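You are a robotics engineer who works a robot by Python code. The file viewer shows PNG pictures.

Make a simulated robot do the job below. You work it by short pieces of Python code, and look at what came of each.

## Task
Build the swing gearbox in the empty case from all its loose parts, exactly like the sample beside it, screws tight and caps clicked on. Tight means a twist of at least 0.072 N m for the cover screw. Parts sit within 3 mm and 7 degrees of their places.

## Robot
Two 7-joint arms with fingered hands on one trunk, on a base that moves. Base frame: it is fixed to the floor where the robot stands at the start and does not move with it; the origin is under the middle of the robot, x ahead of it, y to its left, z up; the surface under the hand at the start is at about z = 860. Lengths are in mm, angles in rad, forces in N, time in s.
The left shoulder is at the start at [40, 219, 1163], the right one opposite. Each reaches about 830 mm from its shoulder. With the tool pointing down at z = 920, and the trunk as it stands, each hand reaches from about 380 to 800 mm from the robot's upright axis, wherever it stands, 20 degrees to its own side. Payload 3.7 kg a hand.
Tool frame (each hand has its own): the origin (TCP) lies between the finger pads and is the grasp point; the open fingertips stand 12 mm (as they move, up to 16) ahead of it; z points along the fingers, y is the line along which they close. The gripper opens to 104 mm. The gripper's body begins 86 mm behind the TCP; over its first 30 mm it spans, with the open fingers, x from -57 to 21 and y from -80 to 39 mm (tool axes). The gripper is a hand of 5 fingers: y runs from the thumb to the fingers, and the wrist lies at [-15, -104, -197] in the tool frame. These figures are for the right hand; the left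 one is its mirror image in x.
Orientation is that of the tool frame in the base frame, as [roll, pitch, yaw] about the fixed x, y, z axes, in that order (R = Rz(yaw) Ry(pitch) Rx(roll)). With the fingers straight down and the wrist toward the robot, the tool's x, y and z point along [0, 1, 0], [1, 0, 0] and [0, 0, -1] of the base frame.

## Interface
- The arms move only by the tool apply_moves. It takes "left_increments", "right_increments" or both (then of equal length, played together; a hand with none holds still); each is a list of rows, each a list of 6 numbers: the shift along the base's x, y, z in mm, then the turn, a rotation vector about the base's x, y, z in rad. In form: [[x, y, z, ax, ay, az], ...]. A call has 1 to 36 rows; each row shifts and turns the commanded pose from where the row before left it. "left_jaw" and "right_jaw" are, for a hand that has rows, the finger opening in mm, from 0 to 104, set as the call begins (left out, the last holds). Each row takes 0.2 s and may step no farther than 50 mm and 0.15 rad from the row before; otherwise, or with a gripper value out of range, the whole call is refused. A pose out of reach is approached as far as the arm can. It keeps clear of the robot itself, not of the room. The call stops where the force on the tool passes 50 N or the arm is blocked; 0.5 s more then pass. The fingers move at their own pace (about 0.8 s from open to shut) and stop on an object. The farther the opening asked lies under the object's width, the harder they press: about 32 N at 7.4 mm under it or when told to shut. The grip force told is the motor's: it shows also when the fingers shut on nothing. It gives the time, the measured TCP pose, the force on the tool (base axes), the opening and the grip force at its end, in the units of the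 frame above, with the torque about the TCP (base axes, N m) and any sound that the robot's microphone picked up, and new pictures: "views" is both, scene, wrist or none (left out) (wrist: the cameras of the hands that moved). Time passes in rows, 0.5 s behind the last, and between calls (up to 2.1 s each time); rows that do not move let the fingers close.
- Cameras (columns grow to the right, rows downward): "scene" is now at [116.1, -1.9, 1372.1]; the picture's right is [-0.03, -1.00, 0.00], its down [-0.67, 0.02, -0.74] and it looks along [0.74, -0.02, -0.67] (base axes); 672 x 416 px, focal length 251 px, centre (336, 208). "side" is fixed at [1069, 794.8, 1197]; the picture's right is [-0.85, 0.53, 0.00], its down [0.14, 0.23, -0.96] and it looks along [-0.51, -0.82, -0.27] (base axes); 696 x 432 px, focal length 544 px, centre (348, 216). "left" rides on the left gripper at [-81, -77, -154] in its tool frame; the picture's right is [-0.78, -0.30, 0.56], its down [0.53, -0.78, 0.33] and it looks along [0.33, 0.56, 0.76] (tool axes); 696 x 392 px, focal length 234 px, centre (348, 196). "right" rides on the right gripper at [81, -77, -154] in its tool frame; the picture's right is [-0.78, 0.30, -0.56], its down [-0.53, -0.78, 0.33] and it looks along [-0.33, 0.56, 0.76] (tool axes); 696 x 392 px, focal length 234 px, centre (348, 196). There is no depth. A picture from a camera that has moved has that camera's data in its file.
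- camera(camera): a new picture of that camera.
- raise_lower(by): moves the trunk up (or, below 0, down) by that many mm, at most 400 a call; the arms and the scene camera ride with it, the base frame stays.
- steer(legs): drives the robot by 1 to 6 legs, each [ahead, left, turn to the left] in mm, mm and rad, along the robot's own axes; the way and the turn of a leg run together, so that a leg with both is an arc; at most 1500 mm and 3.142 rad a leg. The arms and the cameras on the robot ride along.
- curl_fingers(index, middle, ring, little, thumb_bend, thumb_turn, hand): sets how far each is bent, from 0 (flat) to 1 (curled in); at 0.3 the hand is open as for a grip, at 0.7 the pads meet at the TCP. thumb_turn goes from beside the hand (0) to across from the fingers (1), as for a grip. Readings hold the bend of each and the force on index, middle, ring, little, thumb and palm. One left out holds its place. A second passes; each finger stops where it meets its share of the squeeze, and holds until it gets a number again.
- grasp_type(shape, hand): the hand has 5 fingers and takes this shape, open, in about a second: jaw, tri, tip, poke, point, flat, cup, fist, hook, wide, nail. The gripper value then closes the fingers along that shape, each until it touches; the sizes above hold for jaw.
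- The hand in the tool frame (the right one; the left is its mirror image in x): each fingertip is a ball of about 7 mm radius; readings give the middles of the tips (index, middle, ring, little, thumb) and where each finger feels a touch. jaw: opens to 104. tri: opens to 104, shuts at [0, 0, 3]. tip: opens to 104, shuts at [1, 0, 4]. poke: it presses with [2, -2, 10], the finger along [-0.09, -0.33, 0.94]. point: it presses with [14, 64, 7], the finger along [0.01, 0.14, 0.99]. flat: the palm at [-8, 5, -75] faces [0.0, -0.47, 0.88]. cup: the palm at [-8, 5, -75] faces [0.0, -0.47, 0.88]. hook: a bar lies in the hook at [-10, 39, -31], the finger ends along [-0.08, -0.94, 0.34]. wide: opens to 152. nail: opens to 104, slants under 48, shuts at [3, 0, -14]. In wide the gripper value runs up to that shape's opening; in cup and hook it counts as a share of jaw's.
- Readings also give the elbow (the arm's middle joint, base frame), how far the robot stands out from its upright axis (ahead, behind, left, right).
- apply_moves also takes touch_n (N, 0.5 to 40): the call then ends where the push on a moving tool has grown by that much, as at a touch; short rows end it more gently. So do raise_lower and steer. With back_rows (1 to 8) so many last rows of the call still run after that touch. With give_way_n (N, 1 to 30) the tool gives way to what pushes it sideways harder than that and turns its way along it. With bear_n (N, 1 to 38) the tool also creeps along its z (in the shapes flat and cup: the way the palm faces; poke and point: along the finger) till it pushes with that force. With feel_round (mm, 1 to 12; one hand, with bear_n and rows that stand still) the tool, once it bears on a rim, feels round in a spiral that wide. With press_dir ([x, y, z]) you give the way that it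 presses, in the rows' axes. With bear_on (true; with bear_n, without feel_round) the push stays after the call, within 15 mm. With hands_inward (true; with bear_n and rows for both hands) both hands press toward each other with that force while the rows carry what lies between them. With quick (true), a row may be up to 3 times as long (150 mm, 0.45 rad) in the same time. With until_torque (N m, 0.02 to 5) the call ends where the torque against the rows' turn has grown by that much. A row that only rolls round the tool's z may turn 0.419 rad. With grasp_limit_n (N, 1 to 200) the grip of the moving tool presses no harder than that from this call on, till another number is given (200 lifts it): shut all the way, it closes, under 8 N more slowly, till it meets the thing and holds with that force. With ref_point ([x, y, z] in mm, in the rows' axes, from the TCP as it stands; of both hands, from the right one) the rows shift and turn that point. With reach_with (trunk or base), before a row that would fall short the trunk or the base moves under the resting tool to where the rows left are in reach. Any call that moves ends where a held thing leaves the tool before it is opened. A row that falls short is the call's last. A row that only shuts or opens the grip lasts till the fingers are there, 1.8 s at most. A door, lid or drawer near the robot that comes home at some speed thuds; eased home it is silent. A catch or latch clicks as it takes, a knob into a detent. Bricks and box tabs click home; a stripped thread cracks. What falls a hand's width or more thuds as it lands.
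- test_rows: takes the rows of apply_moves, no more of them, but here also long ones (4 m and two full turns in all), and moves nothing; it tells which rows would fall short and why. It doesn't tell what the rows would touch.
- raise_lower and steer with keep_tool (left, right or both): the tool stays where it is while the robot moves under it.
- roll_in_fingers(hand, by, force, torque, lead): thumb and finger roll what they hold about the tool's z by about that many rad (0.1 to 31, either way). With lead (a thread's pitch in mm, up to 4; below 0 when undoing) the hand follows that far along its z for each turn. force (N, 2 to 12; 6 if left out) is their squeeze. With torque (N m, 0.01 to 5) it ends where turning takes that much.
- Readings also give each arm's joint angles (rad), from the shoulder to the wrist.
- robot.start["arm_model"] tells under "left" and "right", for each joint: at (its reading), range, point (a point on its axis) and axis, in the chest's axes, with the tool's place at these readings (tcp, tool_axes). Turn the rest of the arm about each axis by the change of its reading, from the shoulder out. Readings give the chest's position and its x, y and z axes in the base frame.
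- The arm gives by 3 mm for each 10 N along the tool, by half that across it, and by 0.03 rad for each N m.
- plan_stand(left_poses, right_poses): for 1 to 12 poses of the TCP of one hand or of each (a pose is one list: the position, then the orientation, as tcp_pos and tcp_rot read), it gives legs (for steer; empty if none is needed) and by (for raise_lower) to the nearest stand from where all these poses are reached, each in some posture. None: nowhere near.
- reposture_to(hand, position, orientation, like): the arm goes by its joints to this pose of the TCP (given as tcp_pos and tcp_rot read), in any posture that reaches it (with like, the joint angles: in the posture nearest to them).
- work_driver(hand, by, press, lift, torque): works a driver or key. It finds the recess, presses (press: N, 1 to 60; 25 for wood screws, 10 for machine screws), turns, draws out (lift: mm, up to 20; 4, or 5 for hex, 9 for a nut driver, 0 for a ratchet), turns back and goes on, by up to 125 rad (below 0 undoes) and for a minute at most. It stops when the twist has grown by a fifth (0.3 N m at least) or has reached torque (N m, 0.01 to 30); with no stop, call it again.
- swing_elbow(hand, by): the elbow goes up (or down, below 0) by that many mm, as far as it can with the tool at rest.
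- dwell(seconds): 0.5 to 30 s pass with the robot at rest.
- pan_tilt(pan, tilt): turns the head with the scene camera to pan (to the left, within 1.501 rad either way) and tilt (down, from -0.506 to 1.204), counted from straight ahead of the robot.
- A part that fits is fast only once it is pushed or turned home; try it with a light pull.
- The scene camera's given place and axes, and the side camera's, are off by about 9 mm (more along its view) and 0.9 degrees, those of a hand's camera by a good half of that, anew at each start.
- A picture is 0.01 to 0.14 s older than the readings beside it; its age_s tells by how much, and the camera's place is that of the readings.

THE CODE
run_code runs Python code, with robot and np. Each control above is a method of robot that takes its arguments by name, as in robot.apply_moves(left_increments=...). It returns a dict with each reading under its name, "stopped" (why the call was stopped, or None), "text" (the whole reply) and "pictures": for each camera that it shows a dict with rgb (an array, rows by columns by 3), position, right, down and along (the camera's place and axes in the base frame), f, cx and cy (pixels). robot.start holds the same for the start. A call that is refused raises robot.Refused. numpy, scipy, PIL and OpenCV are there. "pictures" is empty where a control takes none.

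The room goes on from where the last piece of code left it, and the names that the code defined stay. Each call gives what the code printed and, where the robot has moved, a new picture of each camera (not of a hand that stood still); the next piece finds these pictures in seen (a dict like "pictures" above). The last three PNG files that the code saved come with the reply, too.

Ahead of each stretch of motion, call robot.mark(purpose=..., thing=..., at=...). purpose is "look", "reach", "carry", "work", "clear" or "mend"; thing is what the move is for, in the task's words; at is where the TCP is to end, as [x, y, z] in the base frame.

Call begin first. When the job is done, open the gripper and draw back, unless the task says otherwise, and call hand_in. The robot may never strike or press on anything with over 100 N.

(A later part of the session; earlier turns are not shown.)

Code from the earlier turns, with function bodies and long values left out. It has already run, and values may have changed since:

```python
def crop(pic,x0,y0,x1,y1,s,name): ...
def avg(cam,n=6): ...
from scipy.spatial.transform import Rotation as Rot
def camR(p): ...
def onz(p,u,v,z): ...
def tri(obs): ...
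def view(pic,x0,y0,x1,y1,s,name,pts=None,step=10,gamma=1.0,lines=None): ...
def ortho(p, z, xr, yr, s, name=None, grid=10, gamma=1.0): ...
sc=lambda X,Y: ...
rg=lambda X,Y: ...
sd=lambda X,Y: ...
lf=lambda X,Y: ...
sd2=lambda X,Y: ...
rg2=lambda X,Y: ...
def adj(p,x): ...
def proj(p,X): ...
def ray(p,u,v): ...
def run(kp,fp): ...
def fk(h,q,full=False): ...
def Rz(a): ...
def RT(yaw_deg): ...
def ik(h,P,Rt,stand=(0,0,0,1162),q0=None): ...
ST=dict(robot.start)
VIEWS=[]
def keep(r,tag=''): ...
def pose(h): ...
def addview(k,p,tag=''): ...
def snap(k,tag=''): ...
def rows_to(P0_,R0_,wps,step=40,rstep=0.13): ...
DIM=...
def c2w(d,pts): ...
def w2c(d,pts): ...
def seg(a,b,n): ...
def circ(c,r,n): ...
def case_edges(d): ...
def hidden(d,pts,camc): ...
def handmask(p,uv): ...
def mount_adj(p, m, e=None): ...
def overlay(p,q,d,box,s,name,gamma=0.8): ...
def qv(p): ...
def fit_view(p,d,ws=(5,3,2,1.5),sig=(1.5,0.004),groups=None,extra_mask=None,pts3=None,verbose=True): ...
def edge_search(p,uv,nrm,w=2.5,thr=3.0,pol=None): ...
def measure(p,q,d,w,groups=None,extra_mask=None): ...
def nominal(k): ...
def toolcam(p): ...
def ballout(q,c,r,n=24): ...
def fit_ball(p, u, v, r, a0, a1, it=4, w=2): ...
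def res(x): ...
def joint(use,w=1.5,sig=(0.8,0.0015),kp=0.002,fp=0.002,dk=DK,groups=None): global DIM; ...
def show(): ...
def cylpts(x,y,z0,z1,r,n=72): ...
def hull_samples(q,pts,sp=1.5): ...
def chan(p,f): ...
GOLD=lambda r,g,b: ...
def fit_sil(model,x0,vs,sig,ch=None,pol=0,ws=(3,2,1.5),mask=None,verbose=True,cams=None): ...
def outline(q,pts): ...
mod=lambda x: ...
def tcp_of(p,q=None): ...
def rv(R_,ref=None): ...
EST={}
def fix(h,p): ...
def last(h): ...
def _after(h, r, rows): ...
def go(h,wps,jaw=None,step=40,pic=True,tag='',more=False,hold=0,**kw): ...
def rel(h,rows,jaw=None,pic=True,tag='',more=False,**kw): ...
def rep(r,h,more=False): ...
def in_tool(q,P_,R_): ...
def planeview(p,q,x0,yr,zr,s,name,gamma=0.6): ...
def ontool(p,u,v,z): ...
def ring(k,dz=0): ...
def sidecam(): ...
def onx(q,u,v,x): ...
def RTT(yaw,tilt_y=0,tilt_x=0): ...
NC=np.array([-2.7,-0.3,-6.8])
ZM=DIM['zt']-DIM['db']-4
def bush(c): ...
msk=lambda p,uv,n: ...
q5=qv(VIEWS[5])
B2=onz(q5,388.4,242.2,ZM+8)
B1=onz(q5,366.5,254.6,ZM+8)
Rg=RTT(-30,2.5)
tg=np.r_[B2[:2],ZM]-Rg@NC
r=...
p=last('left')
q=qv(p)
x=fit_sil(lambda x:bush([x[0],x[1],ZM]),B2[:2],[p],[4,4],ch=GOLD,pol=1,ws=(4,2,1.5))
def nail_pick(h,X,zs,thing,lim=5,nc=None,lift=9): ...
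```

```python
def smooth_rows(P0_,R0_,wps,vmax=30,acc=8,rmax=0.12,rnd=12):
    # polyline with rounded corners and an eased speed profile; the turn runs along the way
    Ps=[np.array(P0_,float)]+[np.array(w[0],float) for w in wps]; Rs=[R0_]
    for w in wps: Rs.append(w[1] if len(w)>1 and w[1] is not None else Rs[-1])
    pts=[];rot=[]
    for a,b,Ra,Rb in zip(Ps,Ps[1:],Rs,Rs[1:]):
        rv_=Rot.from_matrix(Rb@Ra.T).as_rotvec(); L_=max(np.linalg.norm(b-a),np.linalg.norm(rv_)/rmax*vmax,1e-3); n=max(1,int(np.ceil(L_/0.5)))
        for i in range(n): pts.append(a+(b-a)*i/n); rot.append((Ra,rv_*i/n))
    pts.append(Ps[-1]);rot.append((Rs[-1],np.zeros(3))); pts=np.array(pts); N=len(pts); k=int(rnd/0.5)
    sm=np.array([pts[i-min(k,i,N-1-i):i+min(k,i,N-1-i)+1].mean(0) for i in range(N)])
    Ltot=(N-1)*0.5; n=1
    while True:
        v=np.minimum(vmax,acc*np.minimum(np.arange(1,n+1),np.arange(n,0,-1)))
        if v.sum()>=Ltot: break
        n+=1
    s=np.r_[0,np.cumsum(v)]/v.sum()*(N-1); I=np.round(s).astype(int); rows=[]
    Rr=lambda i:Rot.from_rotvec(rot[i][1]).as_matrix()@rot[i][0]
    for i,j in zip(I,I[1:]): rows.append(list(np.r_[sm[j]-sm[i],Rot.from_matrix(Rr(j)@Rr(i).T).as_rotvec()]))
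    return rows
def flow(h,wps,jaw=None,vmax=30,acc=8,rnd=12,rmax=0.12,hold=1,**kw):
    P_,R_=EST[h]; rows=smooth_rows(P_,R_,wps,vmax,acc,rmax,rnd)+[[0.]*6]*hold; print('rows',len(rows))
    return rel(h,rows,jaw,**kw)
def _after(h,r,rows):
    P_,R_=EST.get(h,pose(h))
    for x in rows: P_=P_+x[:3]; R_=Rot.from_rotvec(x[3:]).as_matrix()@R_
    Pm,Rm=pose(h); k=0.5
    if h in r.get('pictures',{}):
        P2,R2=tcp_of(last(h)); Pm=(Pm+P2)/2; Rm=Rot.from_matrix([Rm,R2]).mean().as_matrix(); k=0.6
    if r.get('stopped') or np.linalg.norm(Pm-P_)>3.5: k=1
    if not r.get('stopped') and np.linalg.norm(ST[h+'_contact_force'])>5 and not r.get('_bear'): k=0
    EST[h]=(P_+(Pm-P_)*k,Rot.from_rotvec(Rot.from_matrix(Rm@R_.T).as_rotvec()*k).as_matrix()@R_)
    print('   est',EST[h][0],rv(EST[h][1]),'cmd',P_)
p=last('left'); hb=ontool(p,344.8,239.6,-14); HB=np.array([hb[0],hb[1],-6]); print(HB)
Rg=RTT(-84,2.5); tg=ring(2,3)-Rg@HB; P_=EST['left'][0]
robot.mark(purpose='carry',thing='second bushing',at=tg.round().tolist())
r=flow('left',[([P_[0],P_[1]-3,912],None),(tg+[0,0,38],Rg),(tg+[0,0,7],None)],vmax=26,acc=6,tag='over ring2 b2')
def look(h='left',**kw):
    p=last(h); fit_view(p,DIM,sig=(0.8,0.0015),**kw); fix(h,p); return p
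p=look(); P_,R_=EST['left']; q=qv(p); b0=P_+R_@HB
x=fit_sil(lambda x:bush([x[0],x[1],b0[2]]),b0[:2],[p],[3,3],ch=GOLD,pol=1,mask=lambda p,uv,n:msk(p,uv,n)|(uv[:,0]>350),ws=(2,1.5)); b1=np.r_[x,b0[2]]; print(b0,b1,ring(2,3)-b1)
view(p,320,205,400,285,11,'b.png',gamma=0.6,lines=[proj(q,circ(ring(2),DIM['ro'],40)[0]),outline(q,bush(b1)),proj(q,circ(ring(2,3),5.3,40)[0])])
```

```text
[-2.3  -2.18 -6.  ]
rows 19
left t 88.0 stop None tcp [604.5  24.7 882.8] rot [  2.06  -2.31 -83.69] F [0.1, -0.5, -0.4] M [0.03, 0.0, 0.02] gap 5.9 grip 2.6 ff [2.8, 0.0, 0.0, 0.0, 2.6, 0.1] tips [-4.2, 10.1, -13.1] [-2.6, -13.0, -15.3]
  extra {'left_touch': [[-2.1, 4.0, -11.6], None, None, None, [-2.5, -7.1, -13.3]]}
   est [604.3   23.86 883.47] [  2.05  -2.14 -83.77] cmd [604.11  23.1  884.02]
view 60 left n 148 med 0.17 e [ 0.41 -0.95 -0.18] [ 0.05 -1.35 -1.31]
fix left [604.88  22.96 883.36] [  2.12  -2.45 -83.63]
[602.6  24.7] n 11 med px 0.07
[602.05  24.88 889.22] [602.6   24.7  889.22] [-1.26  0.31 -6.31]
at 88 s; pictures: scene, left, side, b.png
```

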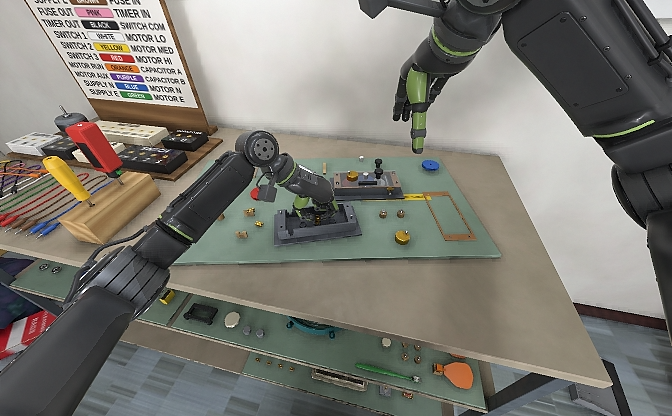

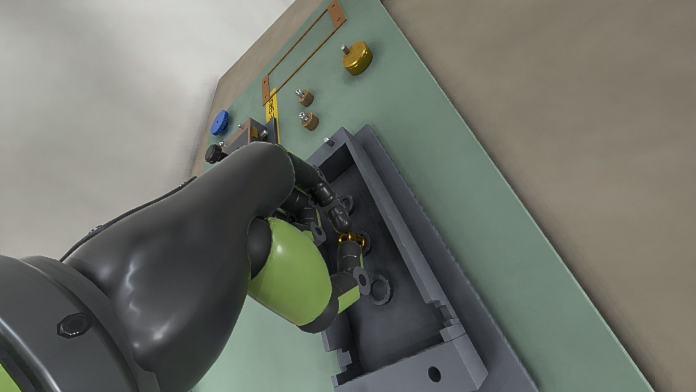

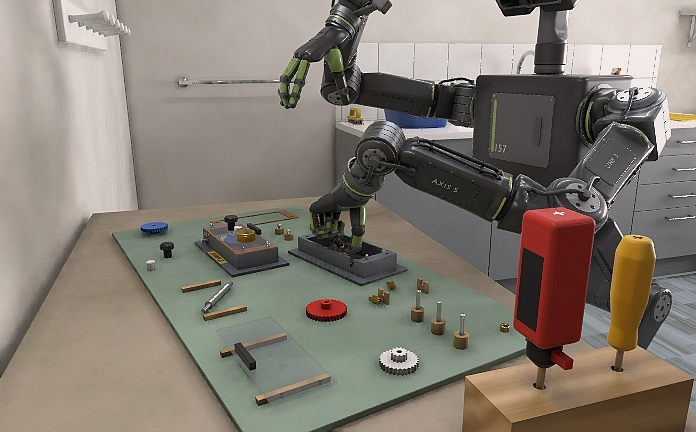

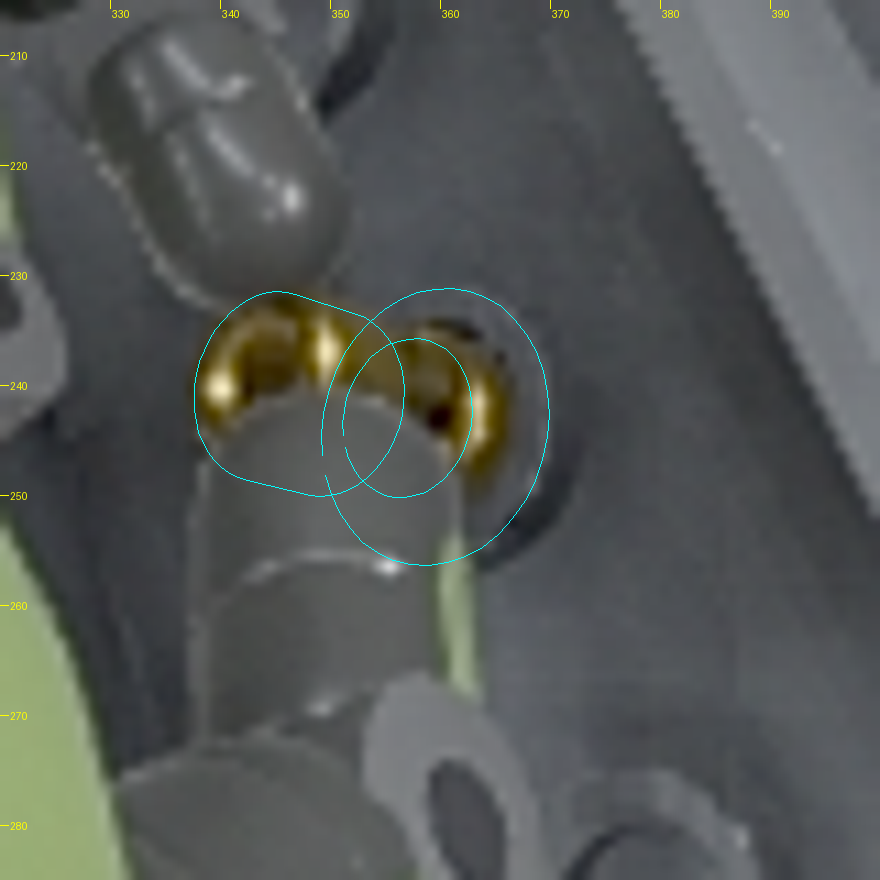

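```python
r=rel('left',[[-0.8,0,-3]]+[[0,0,-1.2]]*6,touch_n=1.5,tag='stack b2')
p=look(); P_,R_=EST['left']; print(ring(2,3)-(P_+R_@HB))
view(p,320,205,400,285,11,'a.png',gamma=0.6,lines=[proj(qv(p),circ(ring(2),DIM['ro'],40)[0]),outline(qv(p),bush(ring(2,2.6)))])
```

```text
left t 89.7 stop stopped in row 6 (left hand): the force on the tool changed by as much as was asked; the commanded pose now lies on the row's line, as far along as the tool got tcp [603.8  23.9 877.8] rot [  2.06  -2.31 -83.69] F [0.8, 0.3, 0.2] M [0.01, 0.0, 0.02] gap 6.0 grip 3.2 ff [3.4, 0.0, 0.1, 0.0, 3.5, 0.0] tips [-4.2, 10.1, -13.1] [-2.6, -13.0, -15.3]
  extra {'left_touch': [[-2.3, 4.0, -11.9], None, None, None, [-1.3, -6.4, -12.7]], 'stopped in row 6 (left hand)': "the force on the tool changed by as much as was asked; the commanded pose now lies on the row's line, as far along as the tool got"}
   est [603.62  23.61 877.58] [  2.04  -2.25 -83.63] cmd [604.08  22.96 873.16]
view 61 left n 137 med 0.17 e [ 0.56 -0.96 -0.55] [-0.14 -1.33 -0.66]
fix left [604.14  22.29 876.94] [  2.07  -2.26 -83.62]
[0.01 0.81 0.1 ]
at 90 s; pictures: scene, left, side, a.png
```

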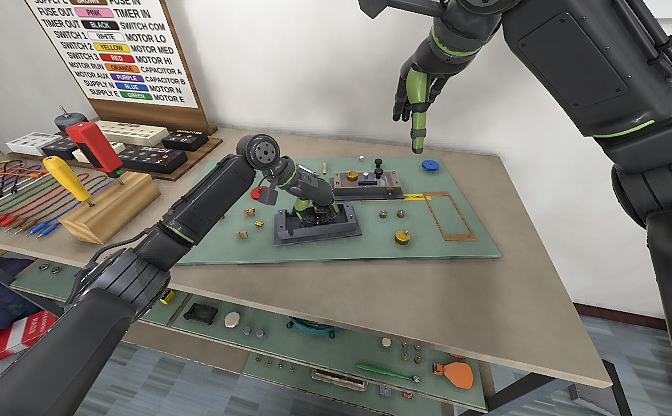

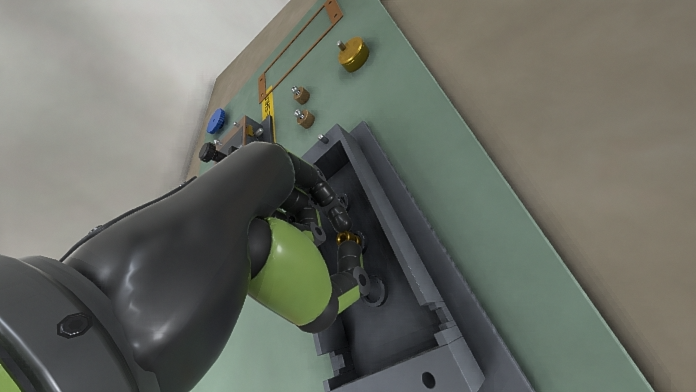

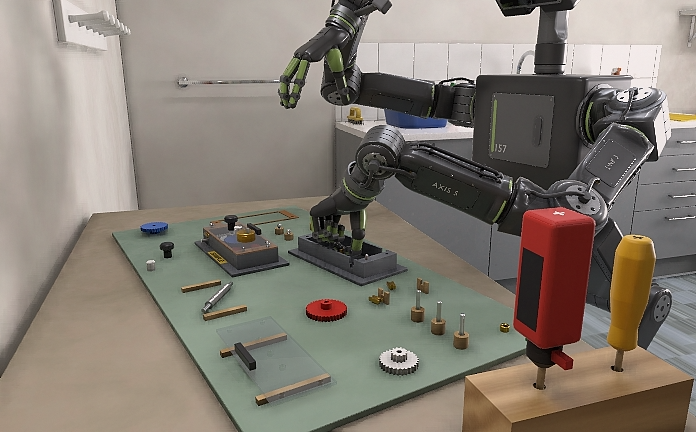

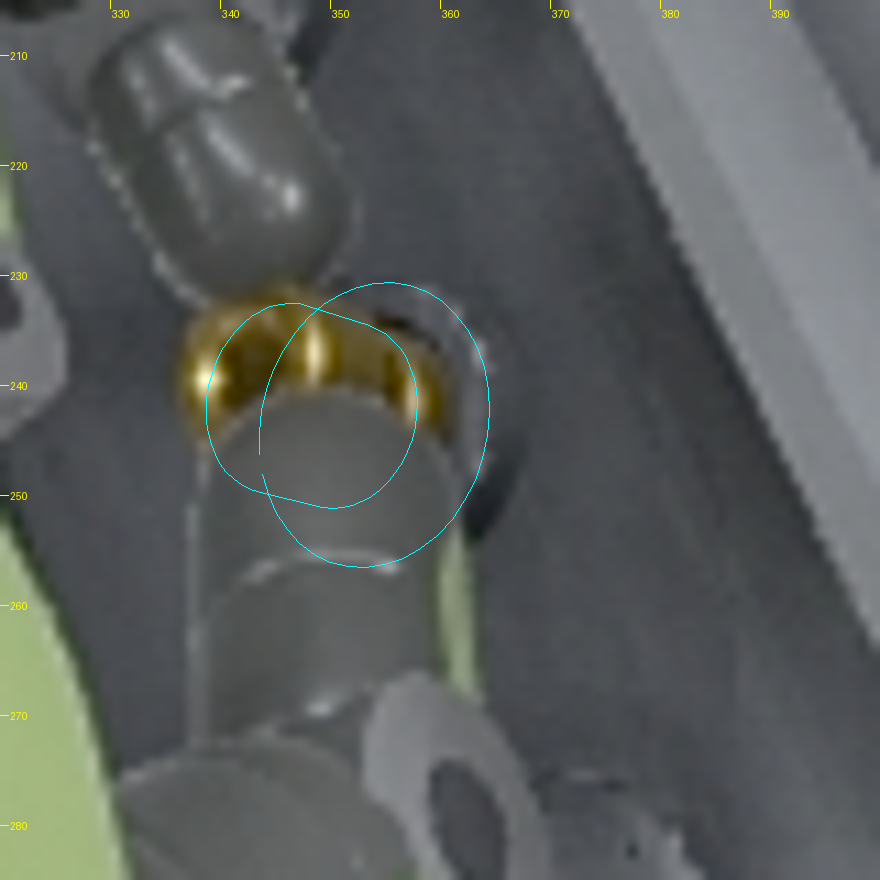

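```python
robot.mark(purpose='clear',thing='second bushing',at=[602,24,917])
Rg=RT(-82); P_=EST['left'][0]
rows=[[0,0,0,0,0,0]]*3+smooth_rows(*EST['left'],[(P_+[0,0,14],None),(ring(2)*[1,1,0]+[0.5,-0.5,917],Rg)],vmax=16,acc=5,rnd=5)
r=rel('left',rows,jaw=20,pic=False)
robot.mark(purpose='reach',thing='second bushing',at=[602,24,892])
r=keep(robot.grasp_type(shape='tip',hand='left'))
r=rel('left',[[0,0,0]]*4+[[0,0,-2],[0,0,-4],[0,0,-4],[0,0,-3],[0,0,0]],jaw=24,grasp_limit_n=20,tag='tip over stack')
p=look(); q=qv(p)
view(p,320,205,400,285,11,'a.png',gamma=0.6,lines=[proj(q,circ(ring(2),DIM['ro'],40)[0]),outline(q,bush(ring(2,2.6)))])
```

```text
left t 92.3 stop None tcp [601.9  27.9 916.5] rot [  0.02   0.12 -82.21] F [0.0, 0.9, 0.2] M [0.0, 0.0, -0.05] gap 21.2 grip 0.2 ff [0.1, 0.0, 0.0, 0.0, 0.0, 0.0] tips [-2.5, 17.7, -14.2] [-3.3, -18.2, -14.8]
   est [601.87  26.2  916.75] [  0.01   0.06 -82.1 ] cmd [601.84  24.51 917.  ]
left t 96.4 stop None tcp [601.6  25.1 903.3] rot [  0.1    0.21 -82.27] F [0.0, 0.6, 0.1] M [0.02, 0.01, 0.02] gap 23.8 grip 0.1 ff [0.0, 0.0, 0.1, 0.0, 0.0, 0.0] tips [-1.5, 19.7, 3.7] [0.2, -20.3, 3.1]
   est [601.47  25.31 904.04] [  0.09   0.13 -82.18] cmd [601.87  26.2  903.75]
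view 62 left n 155 med 0.18 e [ 0.48 -0.27 -0.82] [-0.24 -1.77  0.25]
fix left [601.57  24.04 904.5 ] [  0.26   0.06 -82.18]
at 96 s; pictures: scene, left, side, a.png
```

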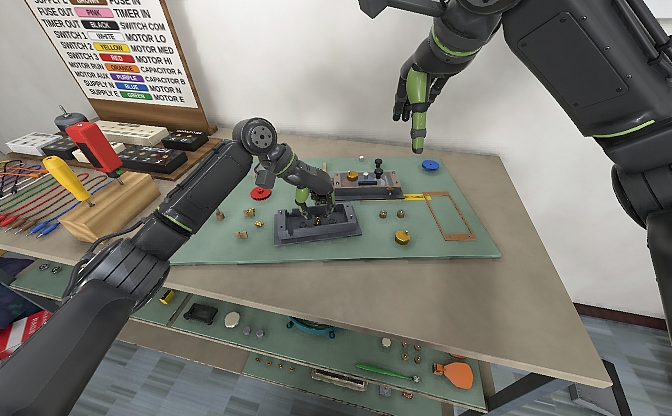

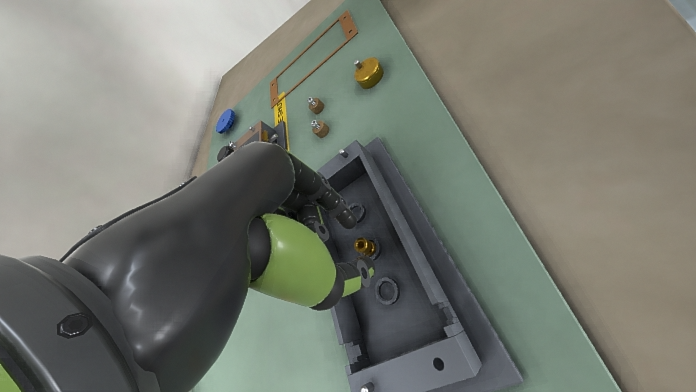

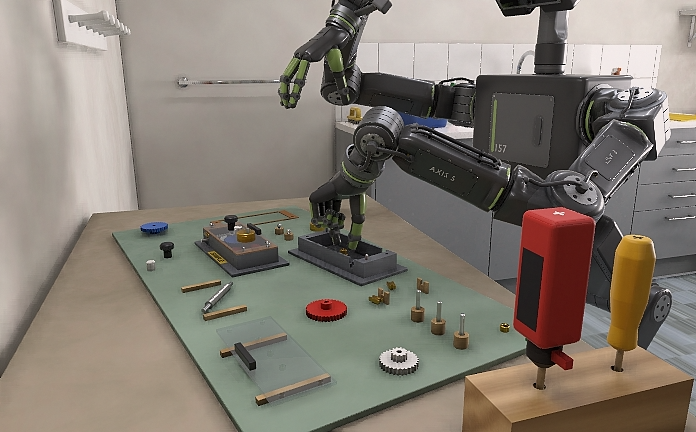

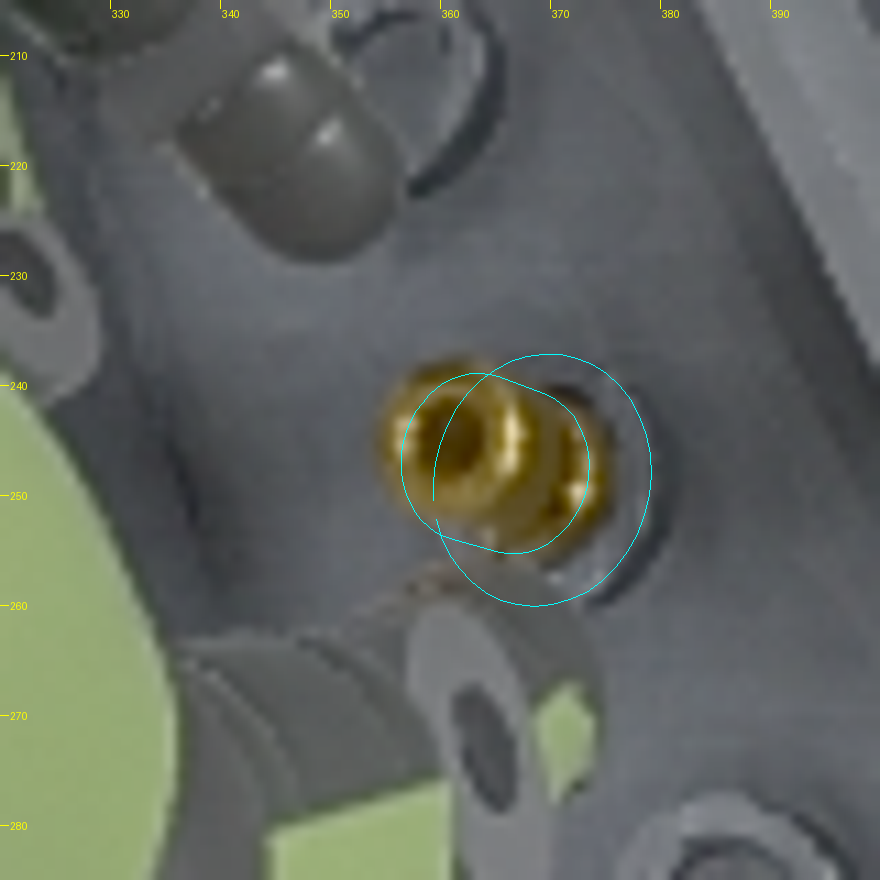

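```python
P_,R_=EST['left']; X=onz(q,360.7,244.6,891); print(X,X-ring(2))
TC=np.array([-0.4,-0.9,3.4])
tg=X+[0,0,-3.1]-R_@TC; d=tg-P_; print(d)
r=rel('left',[[d[0],d[1],-6],[0,0,d[2]+6+2.5],[0,0,-2.5],[0,0,0]],tag='at stack')
p=look(); P_,R_=EST['left']
view(p,320,205,400,285,11,'a.png',gamma=0.6,pts=proj(toolcam(p),TC+[0,0,-3.1]))
print('top in tool z',(R_.T@(X-P_)))
```

```text
[602.23  23.33 891.  ] [ 0.89 -1.68 11.09]
[  1.17  -1.57 -13.2 ]
left t 97.3 stop None tcp [602.8  24.4 890.6] rot [ -0.03   0.16 -82.21] F [-0.1, -0.2, -0.1] M [0.04, -0.02, 0.01] gap 23.8 grip 0.0 ff [0.1, 0.1, 0.0, 0.0, 0.1, 0.1] tips [-1.5, 19.7, 3.7] [0.2, -20.3, 3.1]
   est [602.6   23.49 891.07] [  0.13   0.15 -82.22] cmd [602.74  22.48 891.3 ]
view 63 left n 148 med 0.2 e [ 0.59 -0.29 -0.36] [-1.03 -1.91  1.99]
fix left [603.19  23.66 891.09] [  0.15   0.14 -82.17]
top in tool z [-1.    0.2   0.09]
at 97 s; pictures: scene, left, side, a.png
```

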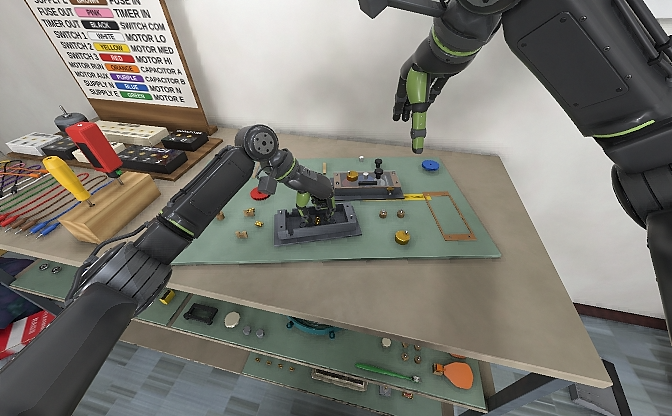

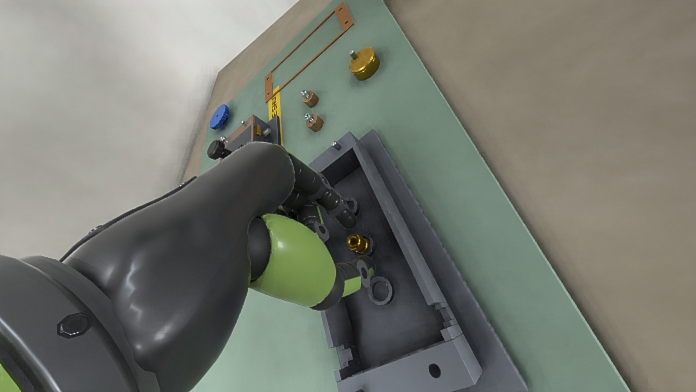

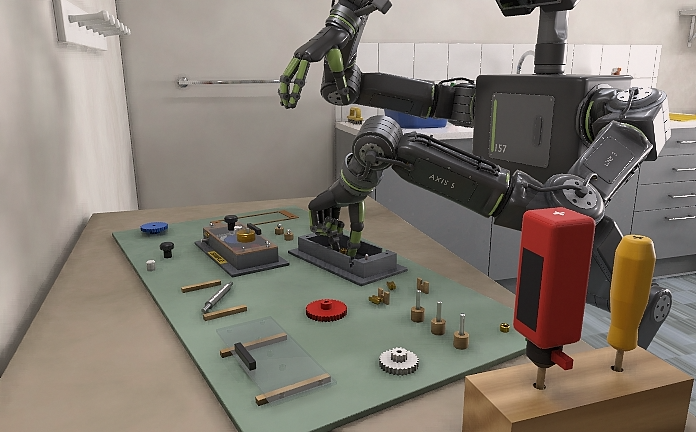

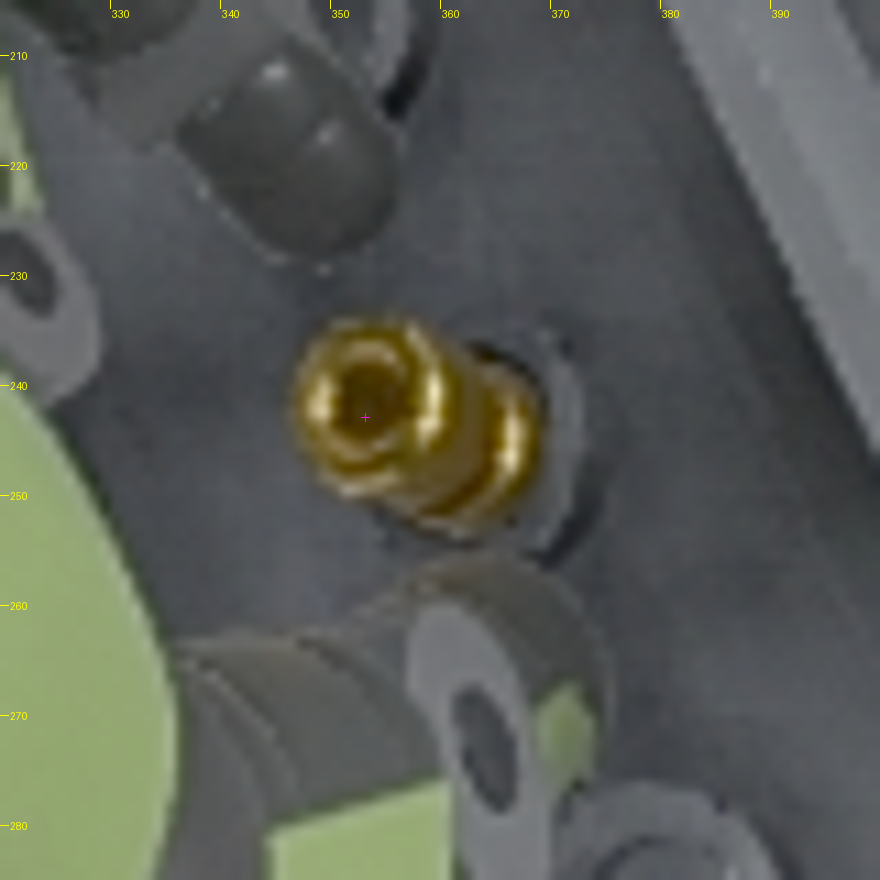

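```python
r=rel('left',[[0,0,0]]*4,jaw=0,grasp_limit_n=3,tag='tip shut b2')
view(last('left'),320,205,400,285,11,'a.png',gamma=0.6)
ok=ST['left_finger_gap']>5 and ST['left_finger forces'][0]>1
if ok:
    P_,R_=EST['left']; HB=np.array([-0.5,-0.5,8.1]); tg=ring(3)-R_@HB
    robot.mark(purpose='carry',thing='second bushing',at=tg.round().tolist())
    r=flow('left',[(P_+[0,0,2.5],None),([tg[0],tg[1],P_[2]+2.5],None),(tg+[0,0,4.5],None)],vmax=6,acc=1.5,rnd=1.5,tag='over ring3')
    p=look(); q=qv(p)
    view(p,320,205,400,285,11,'b.png',gamma=0.6,lines=[proj(q,circ(ring(3),DIM['ro'],40)[0])])
```

```text
left t 98.9 stop None tcp [601.3  25.6 889.6] rot [  0.02   0.12 -82.27] F [-0.7, -0.1, 0.9] M [0.02, 0.02, -0.02] gap 6.8 grip 2.8 ff [3.0, 0.0, 0.0, 0.1, 2.9, 0.1] tips [-1.6, 10.8, 4.1] [0.2, -12.9, 2.9]
  extra {'left_mean force': [0.28, 0.04, 0.39], 'left_touch': [[-1.0, 4.6, 3.7], None, None, None, [-0.4, -6.7, 4.2]], 'right_mean force': [-0.1, 0.0, 0.11]}
   est [601.77  24.63 890.67] [  0.07   0.18 -82.21] cmd [603.19  23.66 891.09]
rows 11
left t 101.2 stop None tcp [607.3 -12.9 894.4] rot [  0.1    0.21 -82.27] F [0.2, -0.9, 0.4] M [0.0, -0.01, -0.02] gap 6.8 grip 3.2 ff [3.1, 0.1, 0.0, 0.0, 3.2, 0.1] tips [-1.6, 10.8, 4.1] [0.2, -12.9, 2.9]
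  extra {'left_touch': [[-1.8, 4.4, 3.5], None, None, None, [-0.5, -7.1, 2.9]]}
   est [607.18 -12.6  894.11] [  0.07   0.21 -82.22] cmd [607.1  -12.12 892.51]
view 65 left n 132 med 0.24 e [ 0.93 -0.71 -1.85] [-0.48 -1.92 -0.48]
fix left [608.34 -13.76 894.3 ] [  0.11   0.14 -82.2 ]
at 101 s; pictures: scene, left, side, a.png, b.png
```

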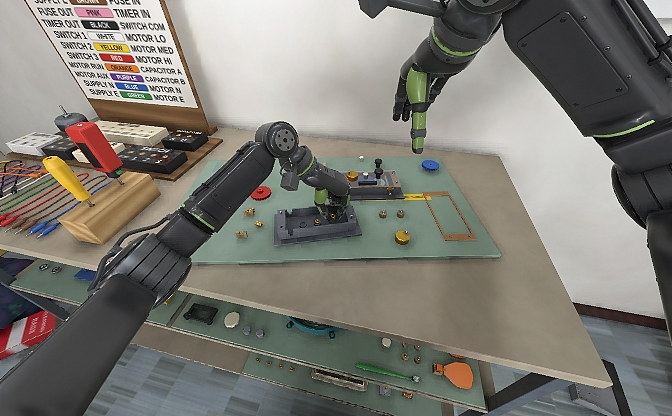

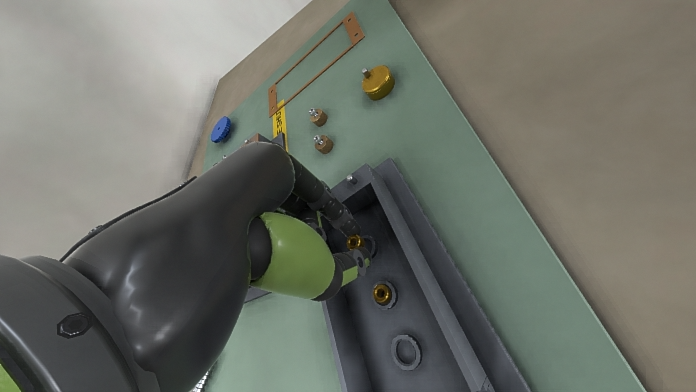

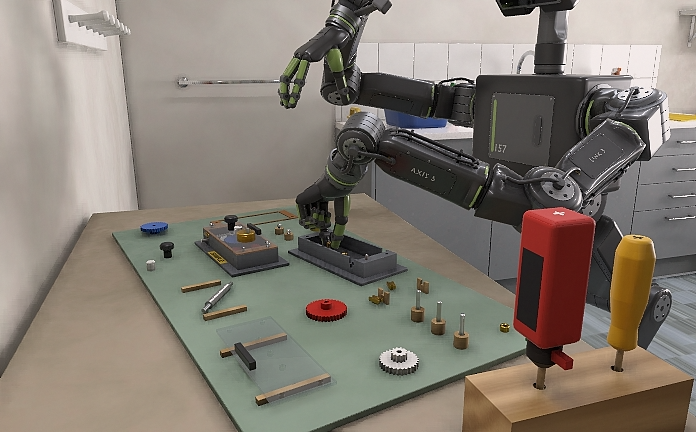

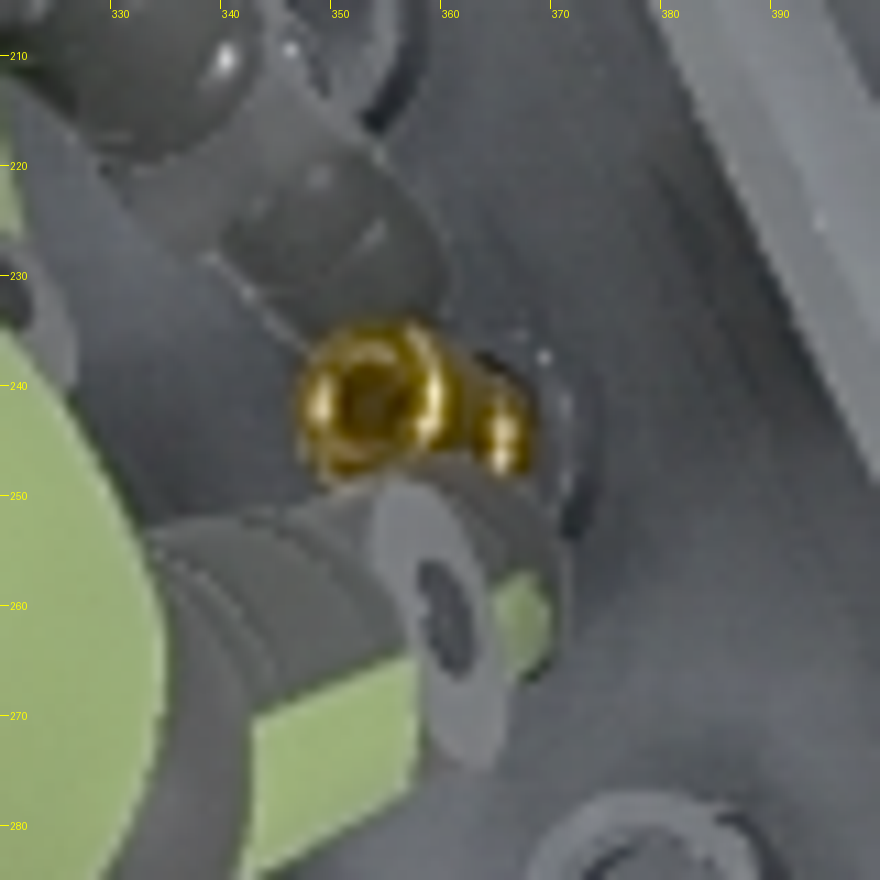

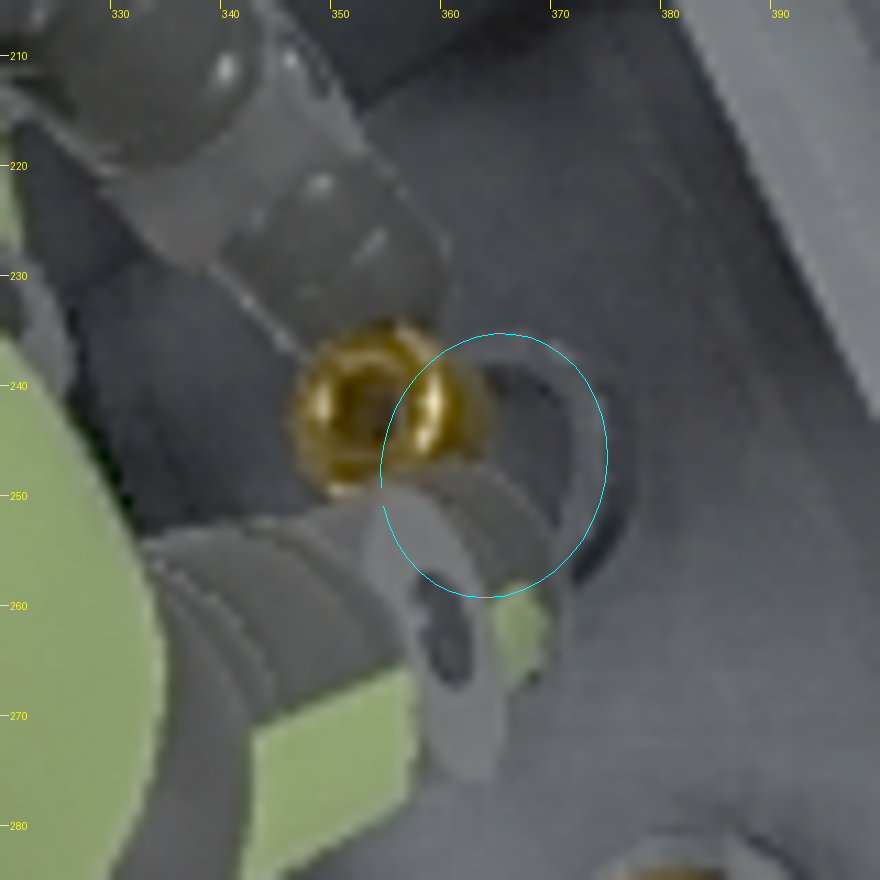

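```python
P_,R_=EST['left']; hb=ontool(p,353.4,242.4,0.1); HB=np.array([hb[0],hb[1],8.1]); d=ring(3)-(P_+R_@HB); print(HB,d)
r=rel('left',[[d[0],d[1],-2]]+[[0,0,-1]]*6,touch_n=1.5,tag='on ring3')
p=look(); q=qv(p); P_,R_=EST['left']; print(ring(3)-(P_+R_@HB))
view(p,320,205,400,285,11,'b.png',gamma=0.6,lines=[proj(q,circ(ring(3),DIM['ro'],40)[0]),outline(q,bush([*ring(3)[:2],(P_+R_@HB)[2]]))])
```

```text
[-0.77 -0.64  8.1 ] [-0.97  1.54 -6.29]
left t 102.8 stop stopped in row 6 (left hand): the force on the tool changed by as much as was asked; the commanded pose now lies on the row's line, as far along as the tool got tcp [606.6 -11.1 890.2] rot [  0.02   0.12 -82.27] F [-0.1, 0.1, 1.2] M [-0.01, 0.0, -0.01] gap 6.4 grip 3.0 ff [4.1, 0.0, 0.0, 0.0, 3.4, 0.1] tips [-1.6, 10.8, 4.1] [-1.4, -13.4, 3.2]
  extra {'left_touch': [[-1.4, 5.6, 6.2], None, None, None, [0.1, -6.6, 3.5]], 'stopped in row 6 (left hand)': "the force on the tool changed by as much as was asked; the commanded pose now lies on the row's line, as far along as the tool got"}
   est [606.39 -11.96 890.71] [  0.05   0.14 -82.21] cmd [607.37 -12.22 886.3 ]
view 66 left n 133 med 0.18 e [ 0.83  0.66 -1.39] [ 0.31 -0.75 -1.04]
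fix left [607.05 -12.2  889.86] [  0.12   0.14 -82.21]
[ 0.32 -0.02 -1.85]
at 103 s; pictures: scene, left, side, b.png
```

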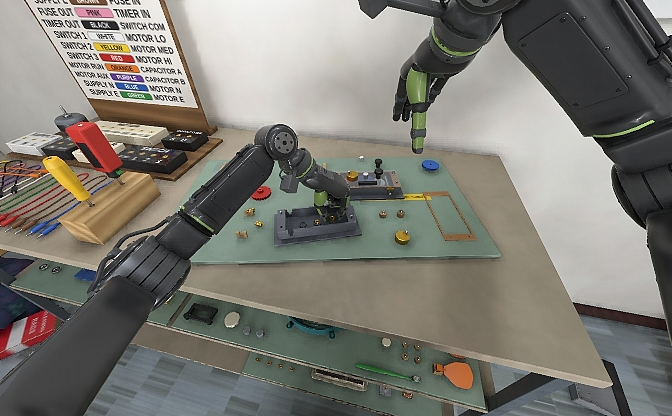

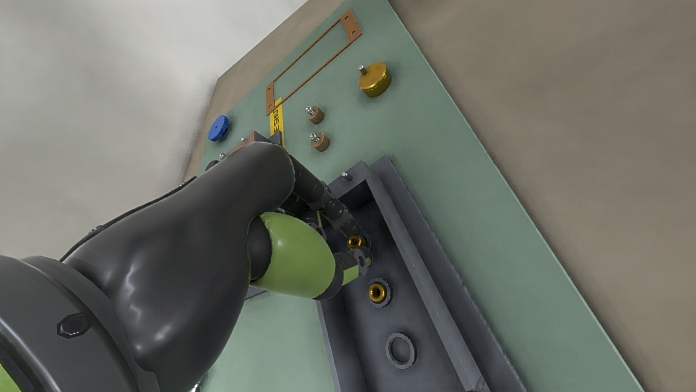

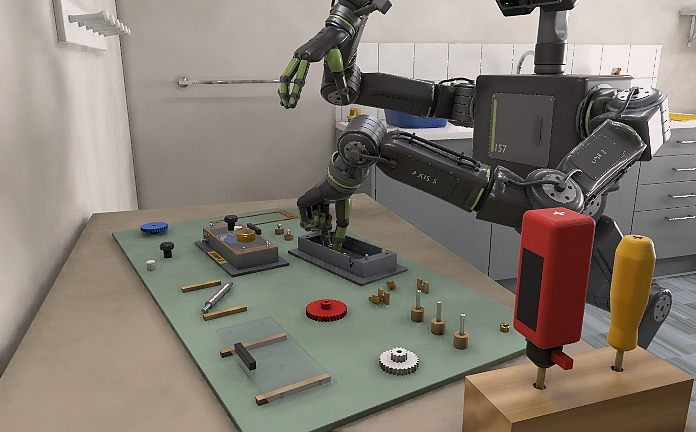

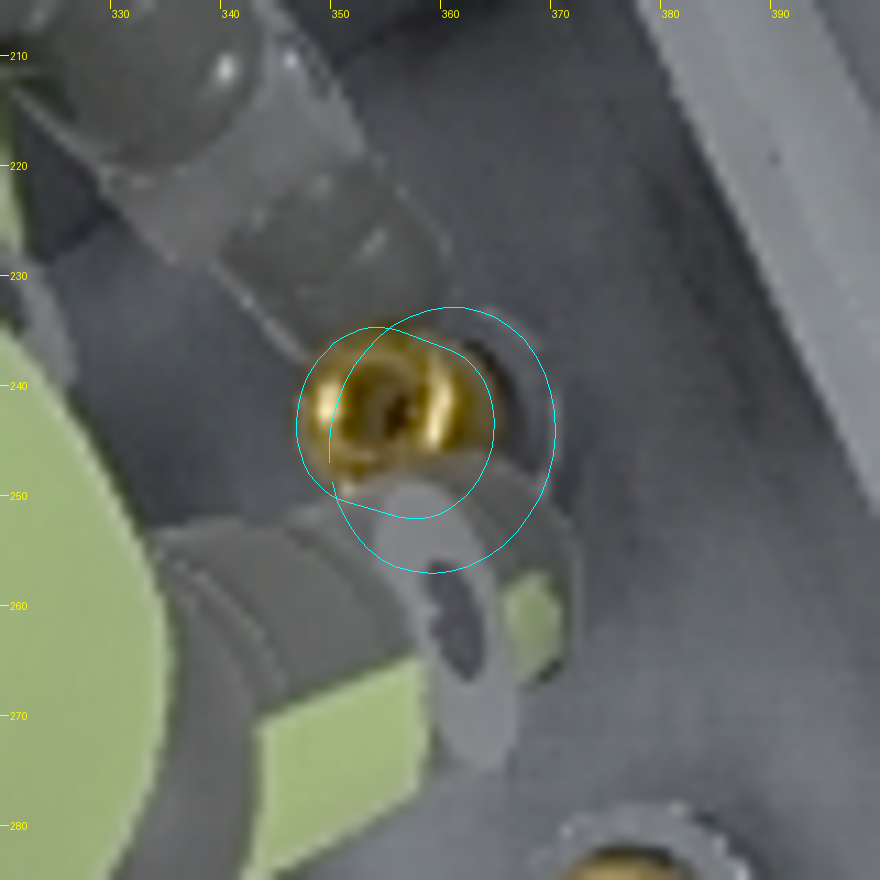

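```python
r=rel('left',[[0.7,0.1,0.2]],pic=False)
robot.mark(purpose='clear',thing='second bushing',at=[607,-12,897])
r=rel('left',[[0,0,0],[0,0,0],[0,0,2],[0,0,5]],jaw=17,tag='ring3 released')
p=look(); q=qv(p)
view(p,320,205,400,285,11,'b.png',gamma=0.6,lines=[proj(q,circ(ring(3),DIM['ro'],40)[0]),proj(q,circ(ring(3,2.6),5.3,40)[0])])
```

```text
left t 103.2 stop None tcp [606.5 -11.2 890.3] rot [  0.1    0.21 -82.27] F [0.0, -0.1, 0.4] M [-0.01, -0.03, -0.01] gap 6.4 grip 3.0 ff [3.8, 0.1, 0.0, 0.0, 3.3, 0.1] tips [-1.6, 10.8, 4.1] [0.2, -13.2, 2.7]
  extra {'left_touch': [[-1.5, 5.6, 4.4], None, None, None, [0.3, -7.4, 4.7]]}
   est [607.13 -11.65 890.18] [  0.11   0.18 -82.24] cmd [607.75 -12.1  890.06]
left t 105.0 stop None tcp [607.1 -11.2 896.3] rot [  0.1    0.21 -82.21] F [-1.3, 0.0, -0.1] M [0.0, -0.01, 0.03] gap 13.5 grip 0.1 ff [0.0, 0.0, 0.0, 0.1, 0.1, 0.0] tips [-0.3, 15.0, 5.1] [0.1, -17.0, 2.6]
   est [606.6  -11.64 896.7 ] [  0.1    0.19 -82.24] cmd [607.13 -11.65 897.18]
view 67 left n 131 med 0.23 e [ 1.59 -0.07 -0.29] [-0.91 -1.5   0.37]
fix left [607.23 -12.25 896.34] [  0.11   0.1  -82.24]
at 105 s; pictures: scene, left, side, b.png
```

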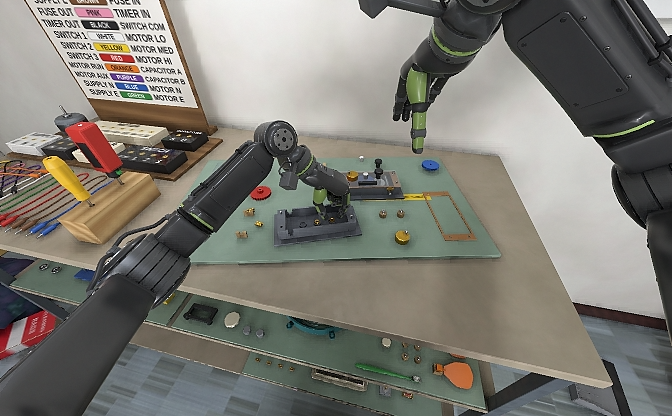

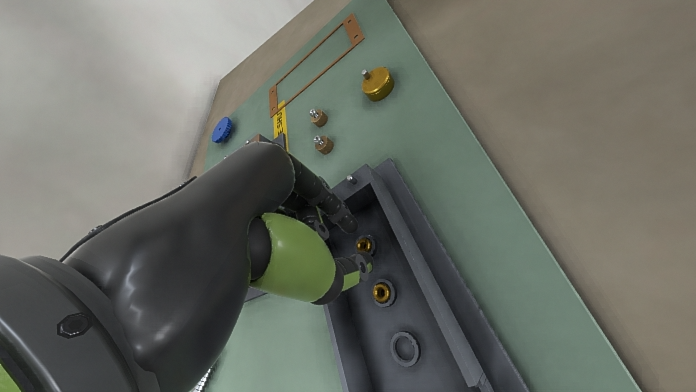

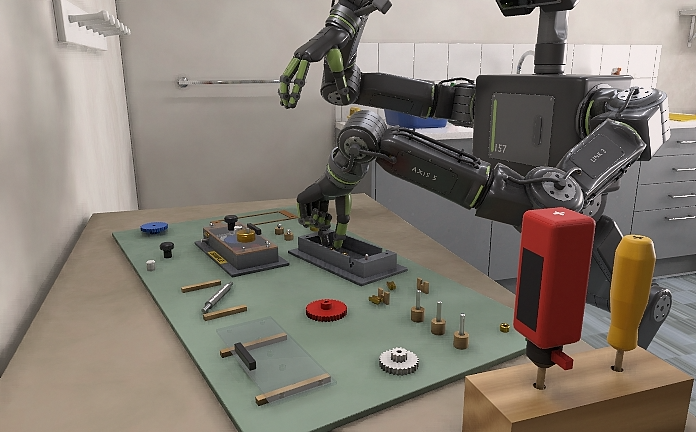

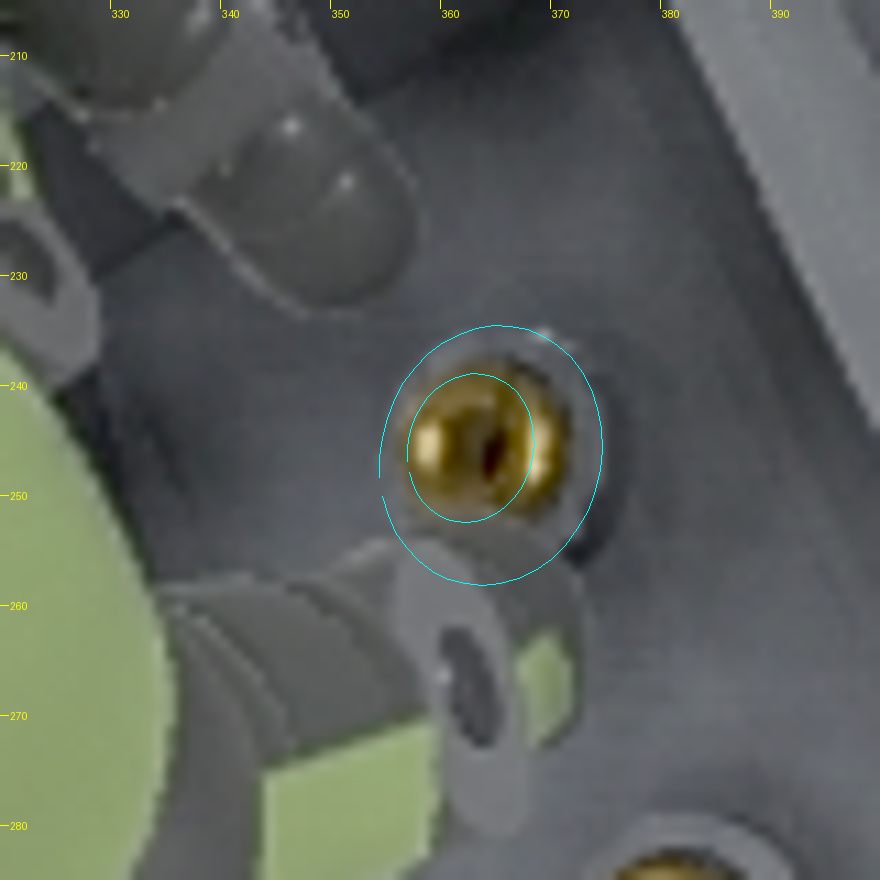

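```python
Rg=RTT(-30,2.5); tg=np.r_[B1[:2],ZM]-Rg@NC; P_=EST['left'][0]
robot.mark(purpose='reach',thing='third bushing',at=tg.round().tolist())
r=flow('left',[(P_+[0,2,36],None),(tg+[0,-3,62],Rg)],vmax=45,acc=14,jaw=60,grasp_limit_n=20,pic=False,hold=0)
r=keep(robot.grasp_type(shape='nail',hand='left'))
r=flow('left',[(tg+[0,0,18],None)],vmax=7,acc=3,jaw=24,tag='nail over b1')
p=look(); q=qv(p)
x=fit_sil(lambda x:bush([x[0],x[1],ZM]),B1[:2],[p],[4,4],ch=GOLD,pol=1,ws=(4,2,1.5))
view(p,300,180,400,300,9,'a.png',gamma=0.7,lines=[outline(q,bush([x[0],x[1],ZM]))])
```

```text
rows 12
left t 108.4 stop None tcp [562.2 355.  924.8] rot [  2.46  -0.44 -29.94] F [-0.1, 0.1, -0.9] M [0.02, 0.03, -0.01] gap 60.6 grip 0.1 ff [0.0, 0.0, 0.0, 0.0, 0.0, 0.0] tips [-0.1, 36.8, 4.0] [0.9, -38.6, 3.3]
   est [561.64 354.34 925.25] [  2.45  -0.55 -29.97] cmd [561.07 353.69 925.7 ]
rows 9
left t 111.6 stop None tcp [561.3 358.3 880.5] rot [  2.46  -0.44 -29.94] F [0.1, 0.2, -0.7] M [-0.01, -0.03, 0.01] gap 23.6 grip 0.2 ff [0.0, 0.0, 0.1, 0.0, 0.0, 0.0] tips [-2.4, 19.0, -14.5] [-2.6, -19.5, -14.4]
   est [560.83 357.52 881.17] [  2.46  -0.46 -29.99] cmd [561.07 356.69 881.7 ]
numpy/_core/fromnumeric.py:3860: RuntimeWarning: Mean of empty slice.
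  return _methods._mean(a, axis=axis, dtype=dtype,
numpy/_core/_methods.py:144: RuntimeWarning: invalid value encountered in scalar divide
  ret = ret.dtype.type(ret / rcount)
view 68 left n 0 med nan e [0. 0. 0.] [0. 0. 0.]
fix left [560.04 357.85 881.13] [  2.46  -0.37 -30.06]
[558.64 355.41] n 39 med px 0.25
at 112 s; pictures: scene, left, side, a.png
```

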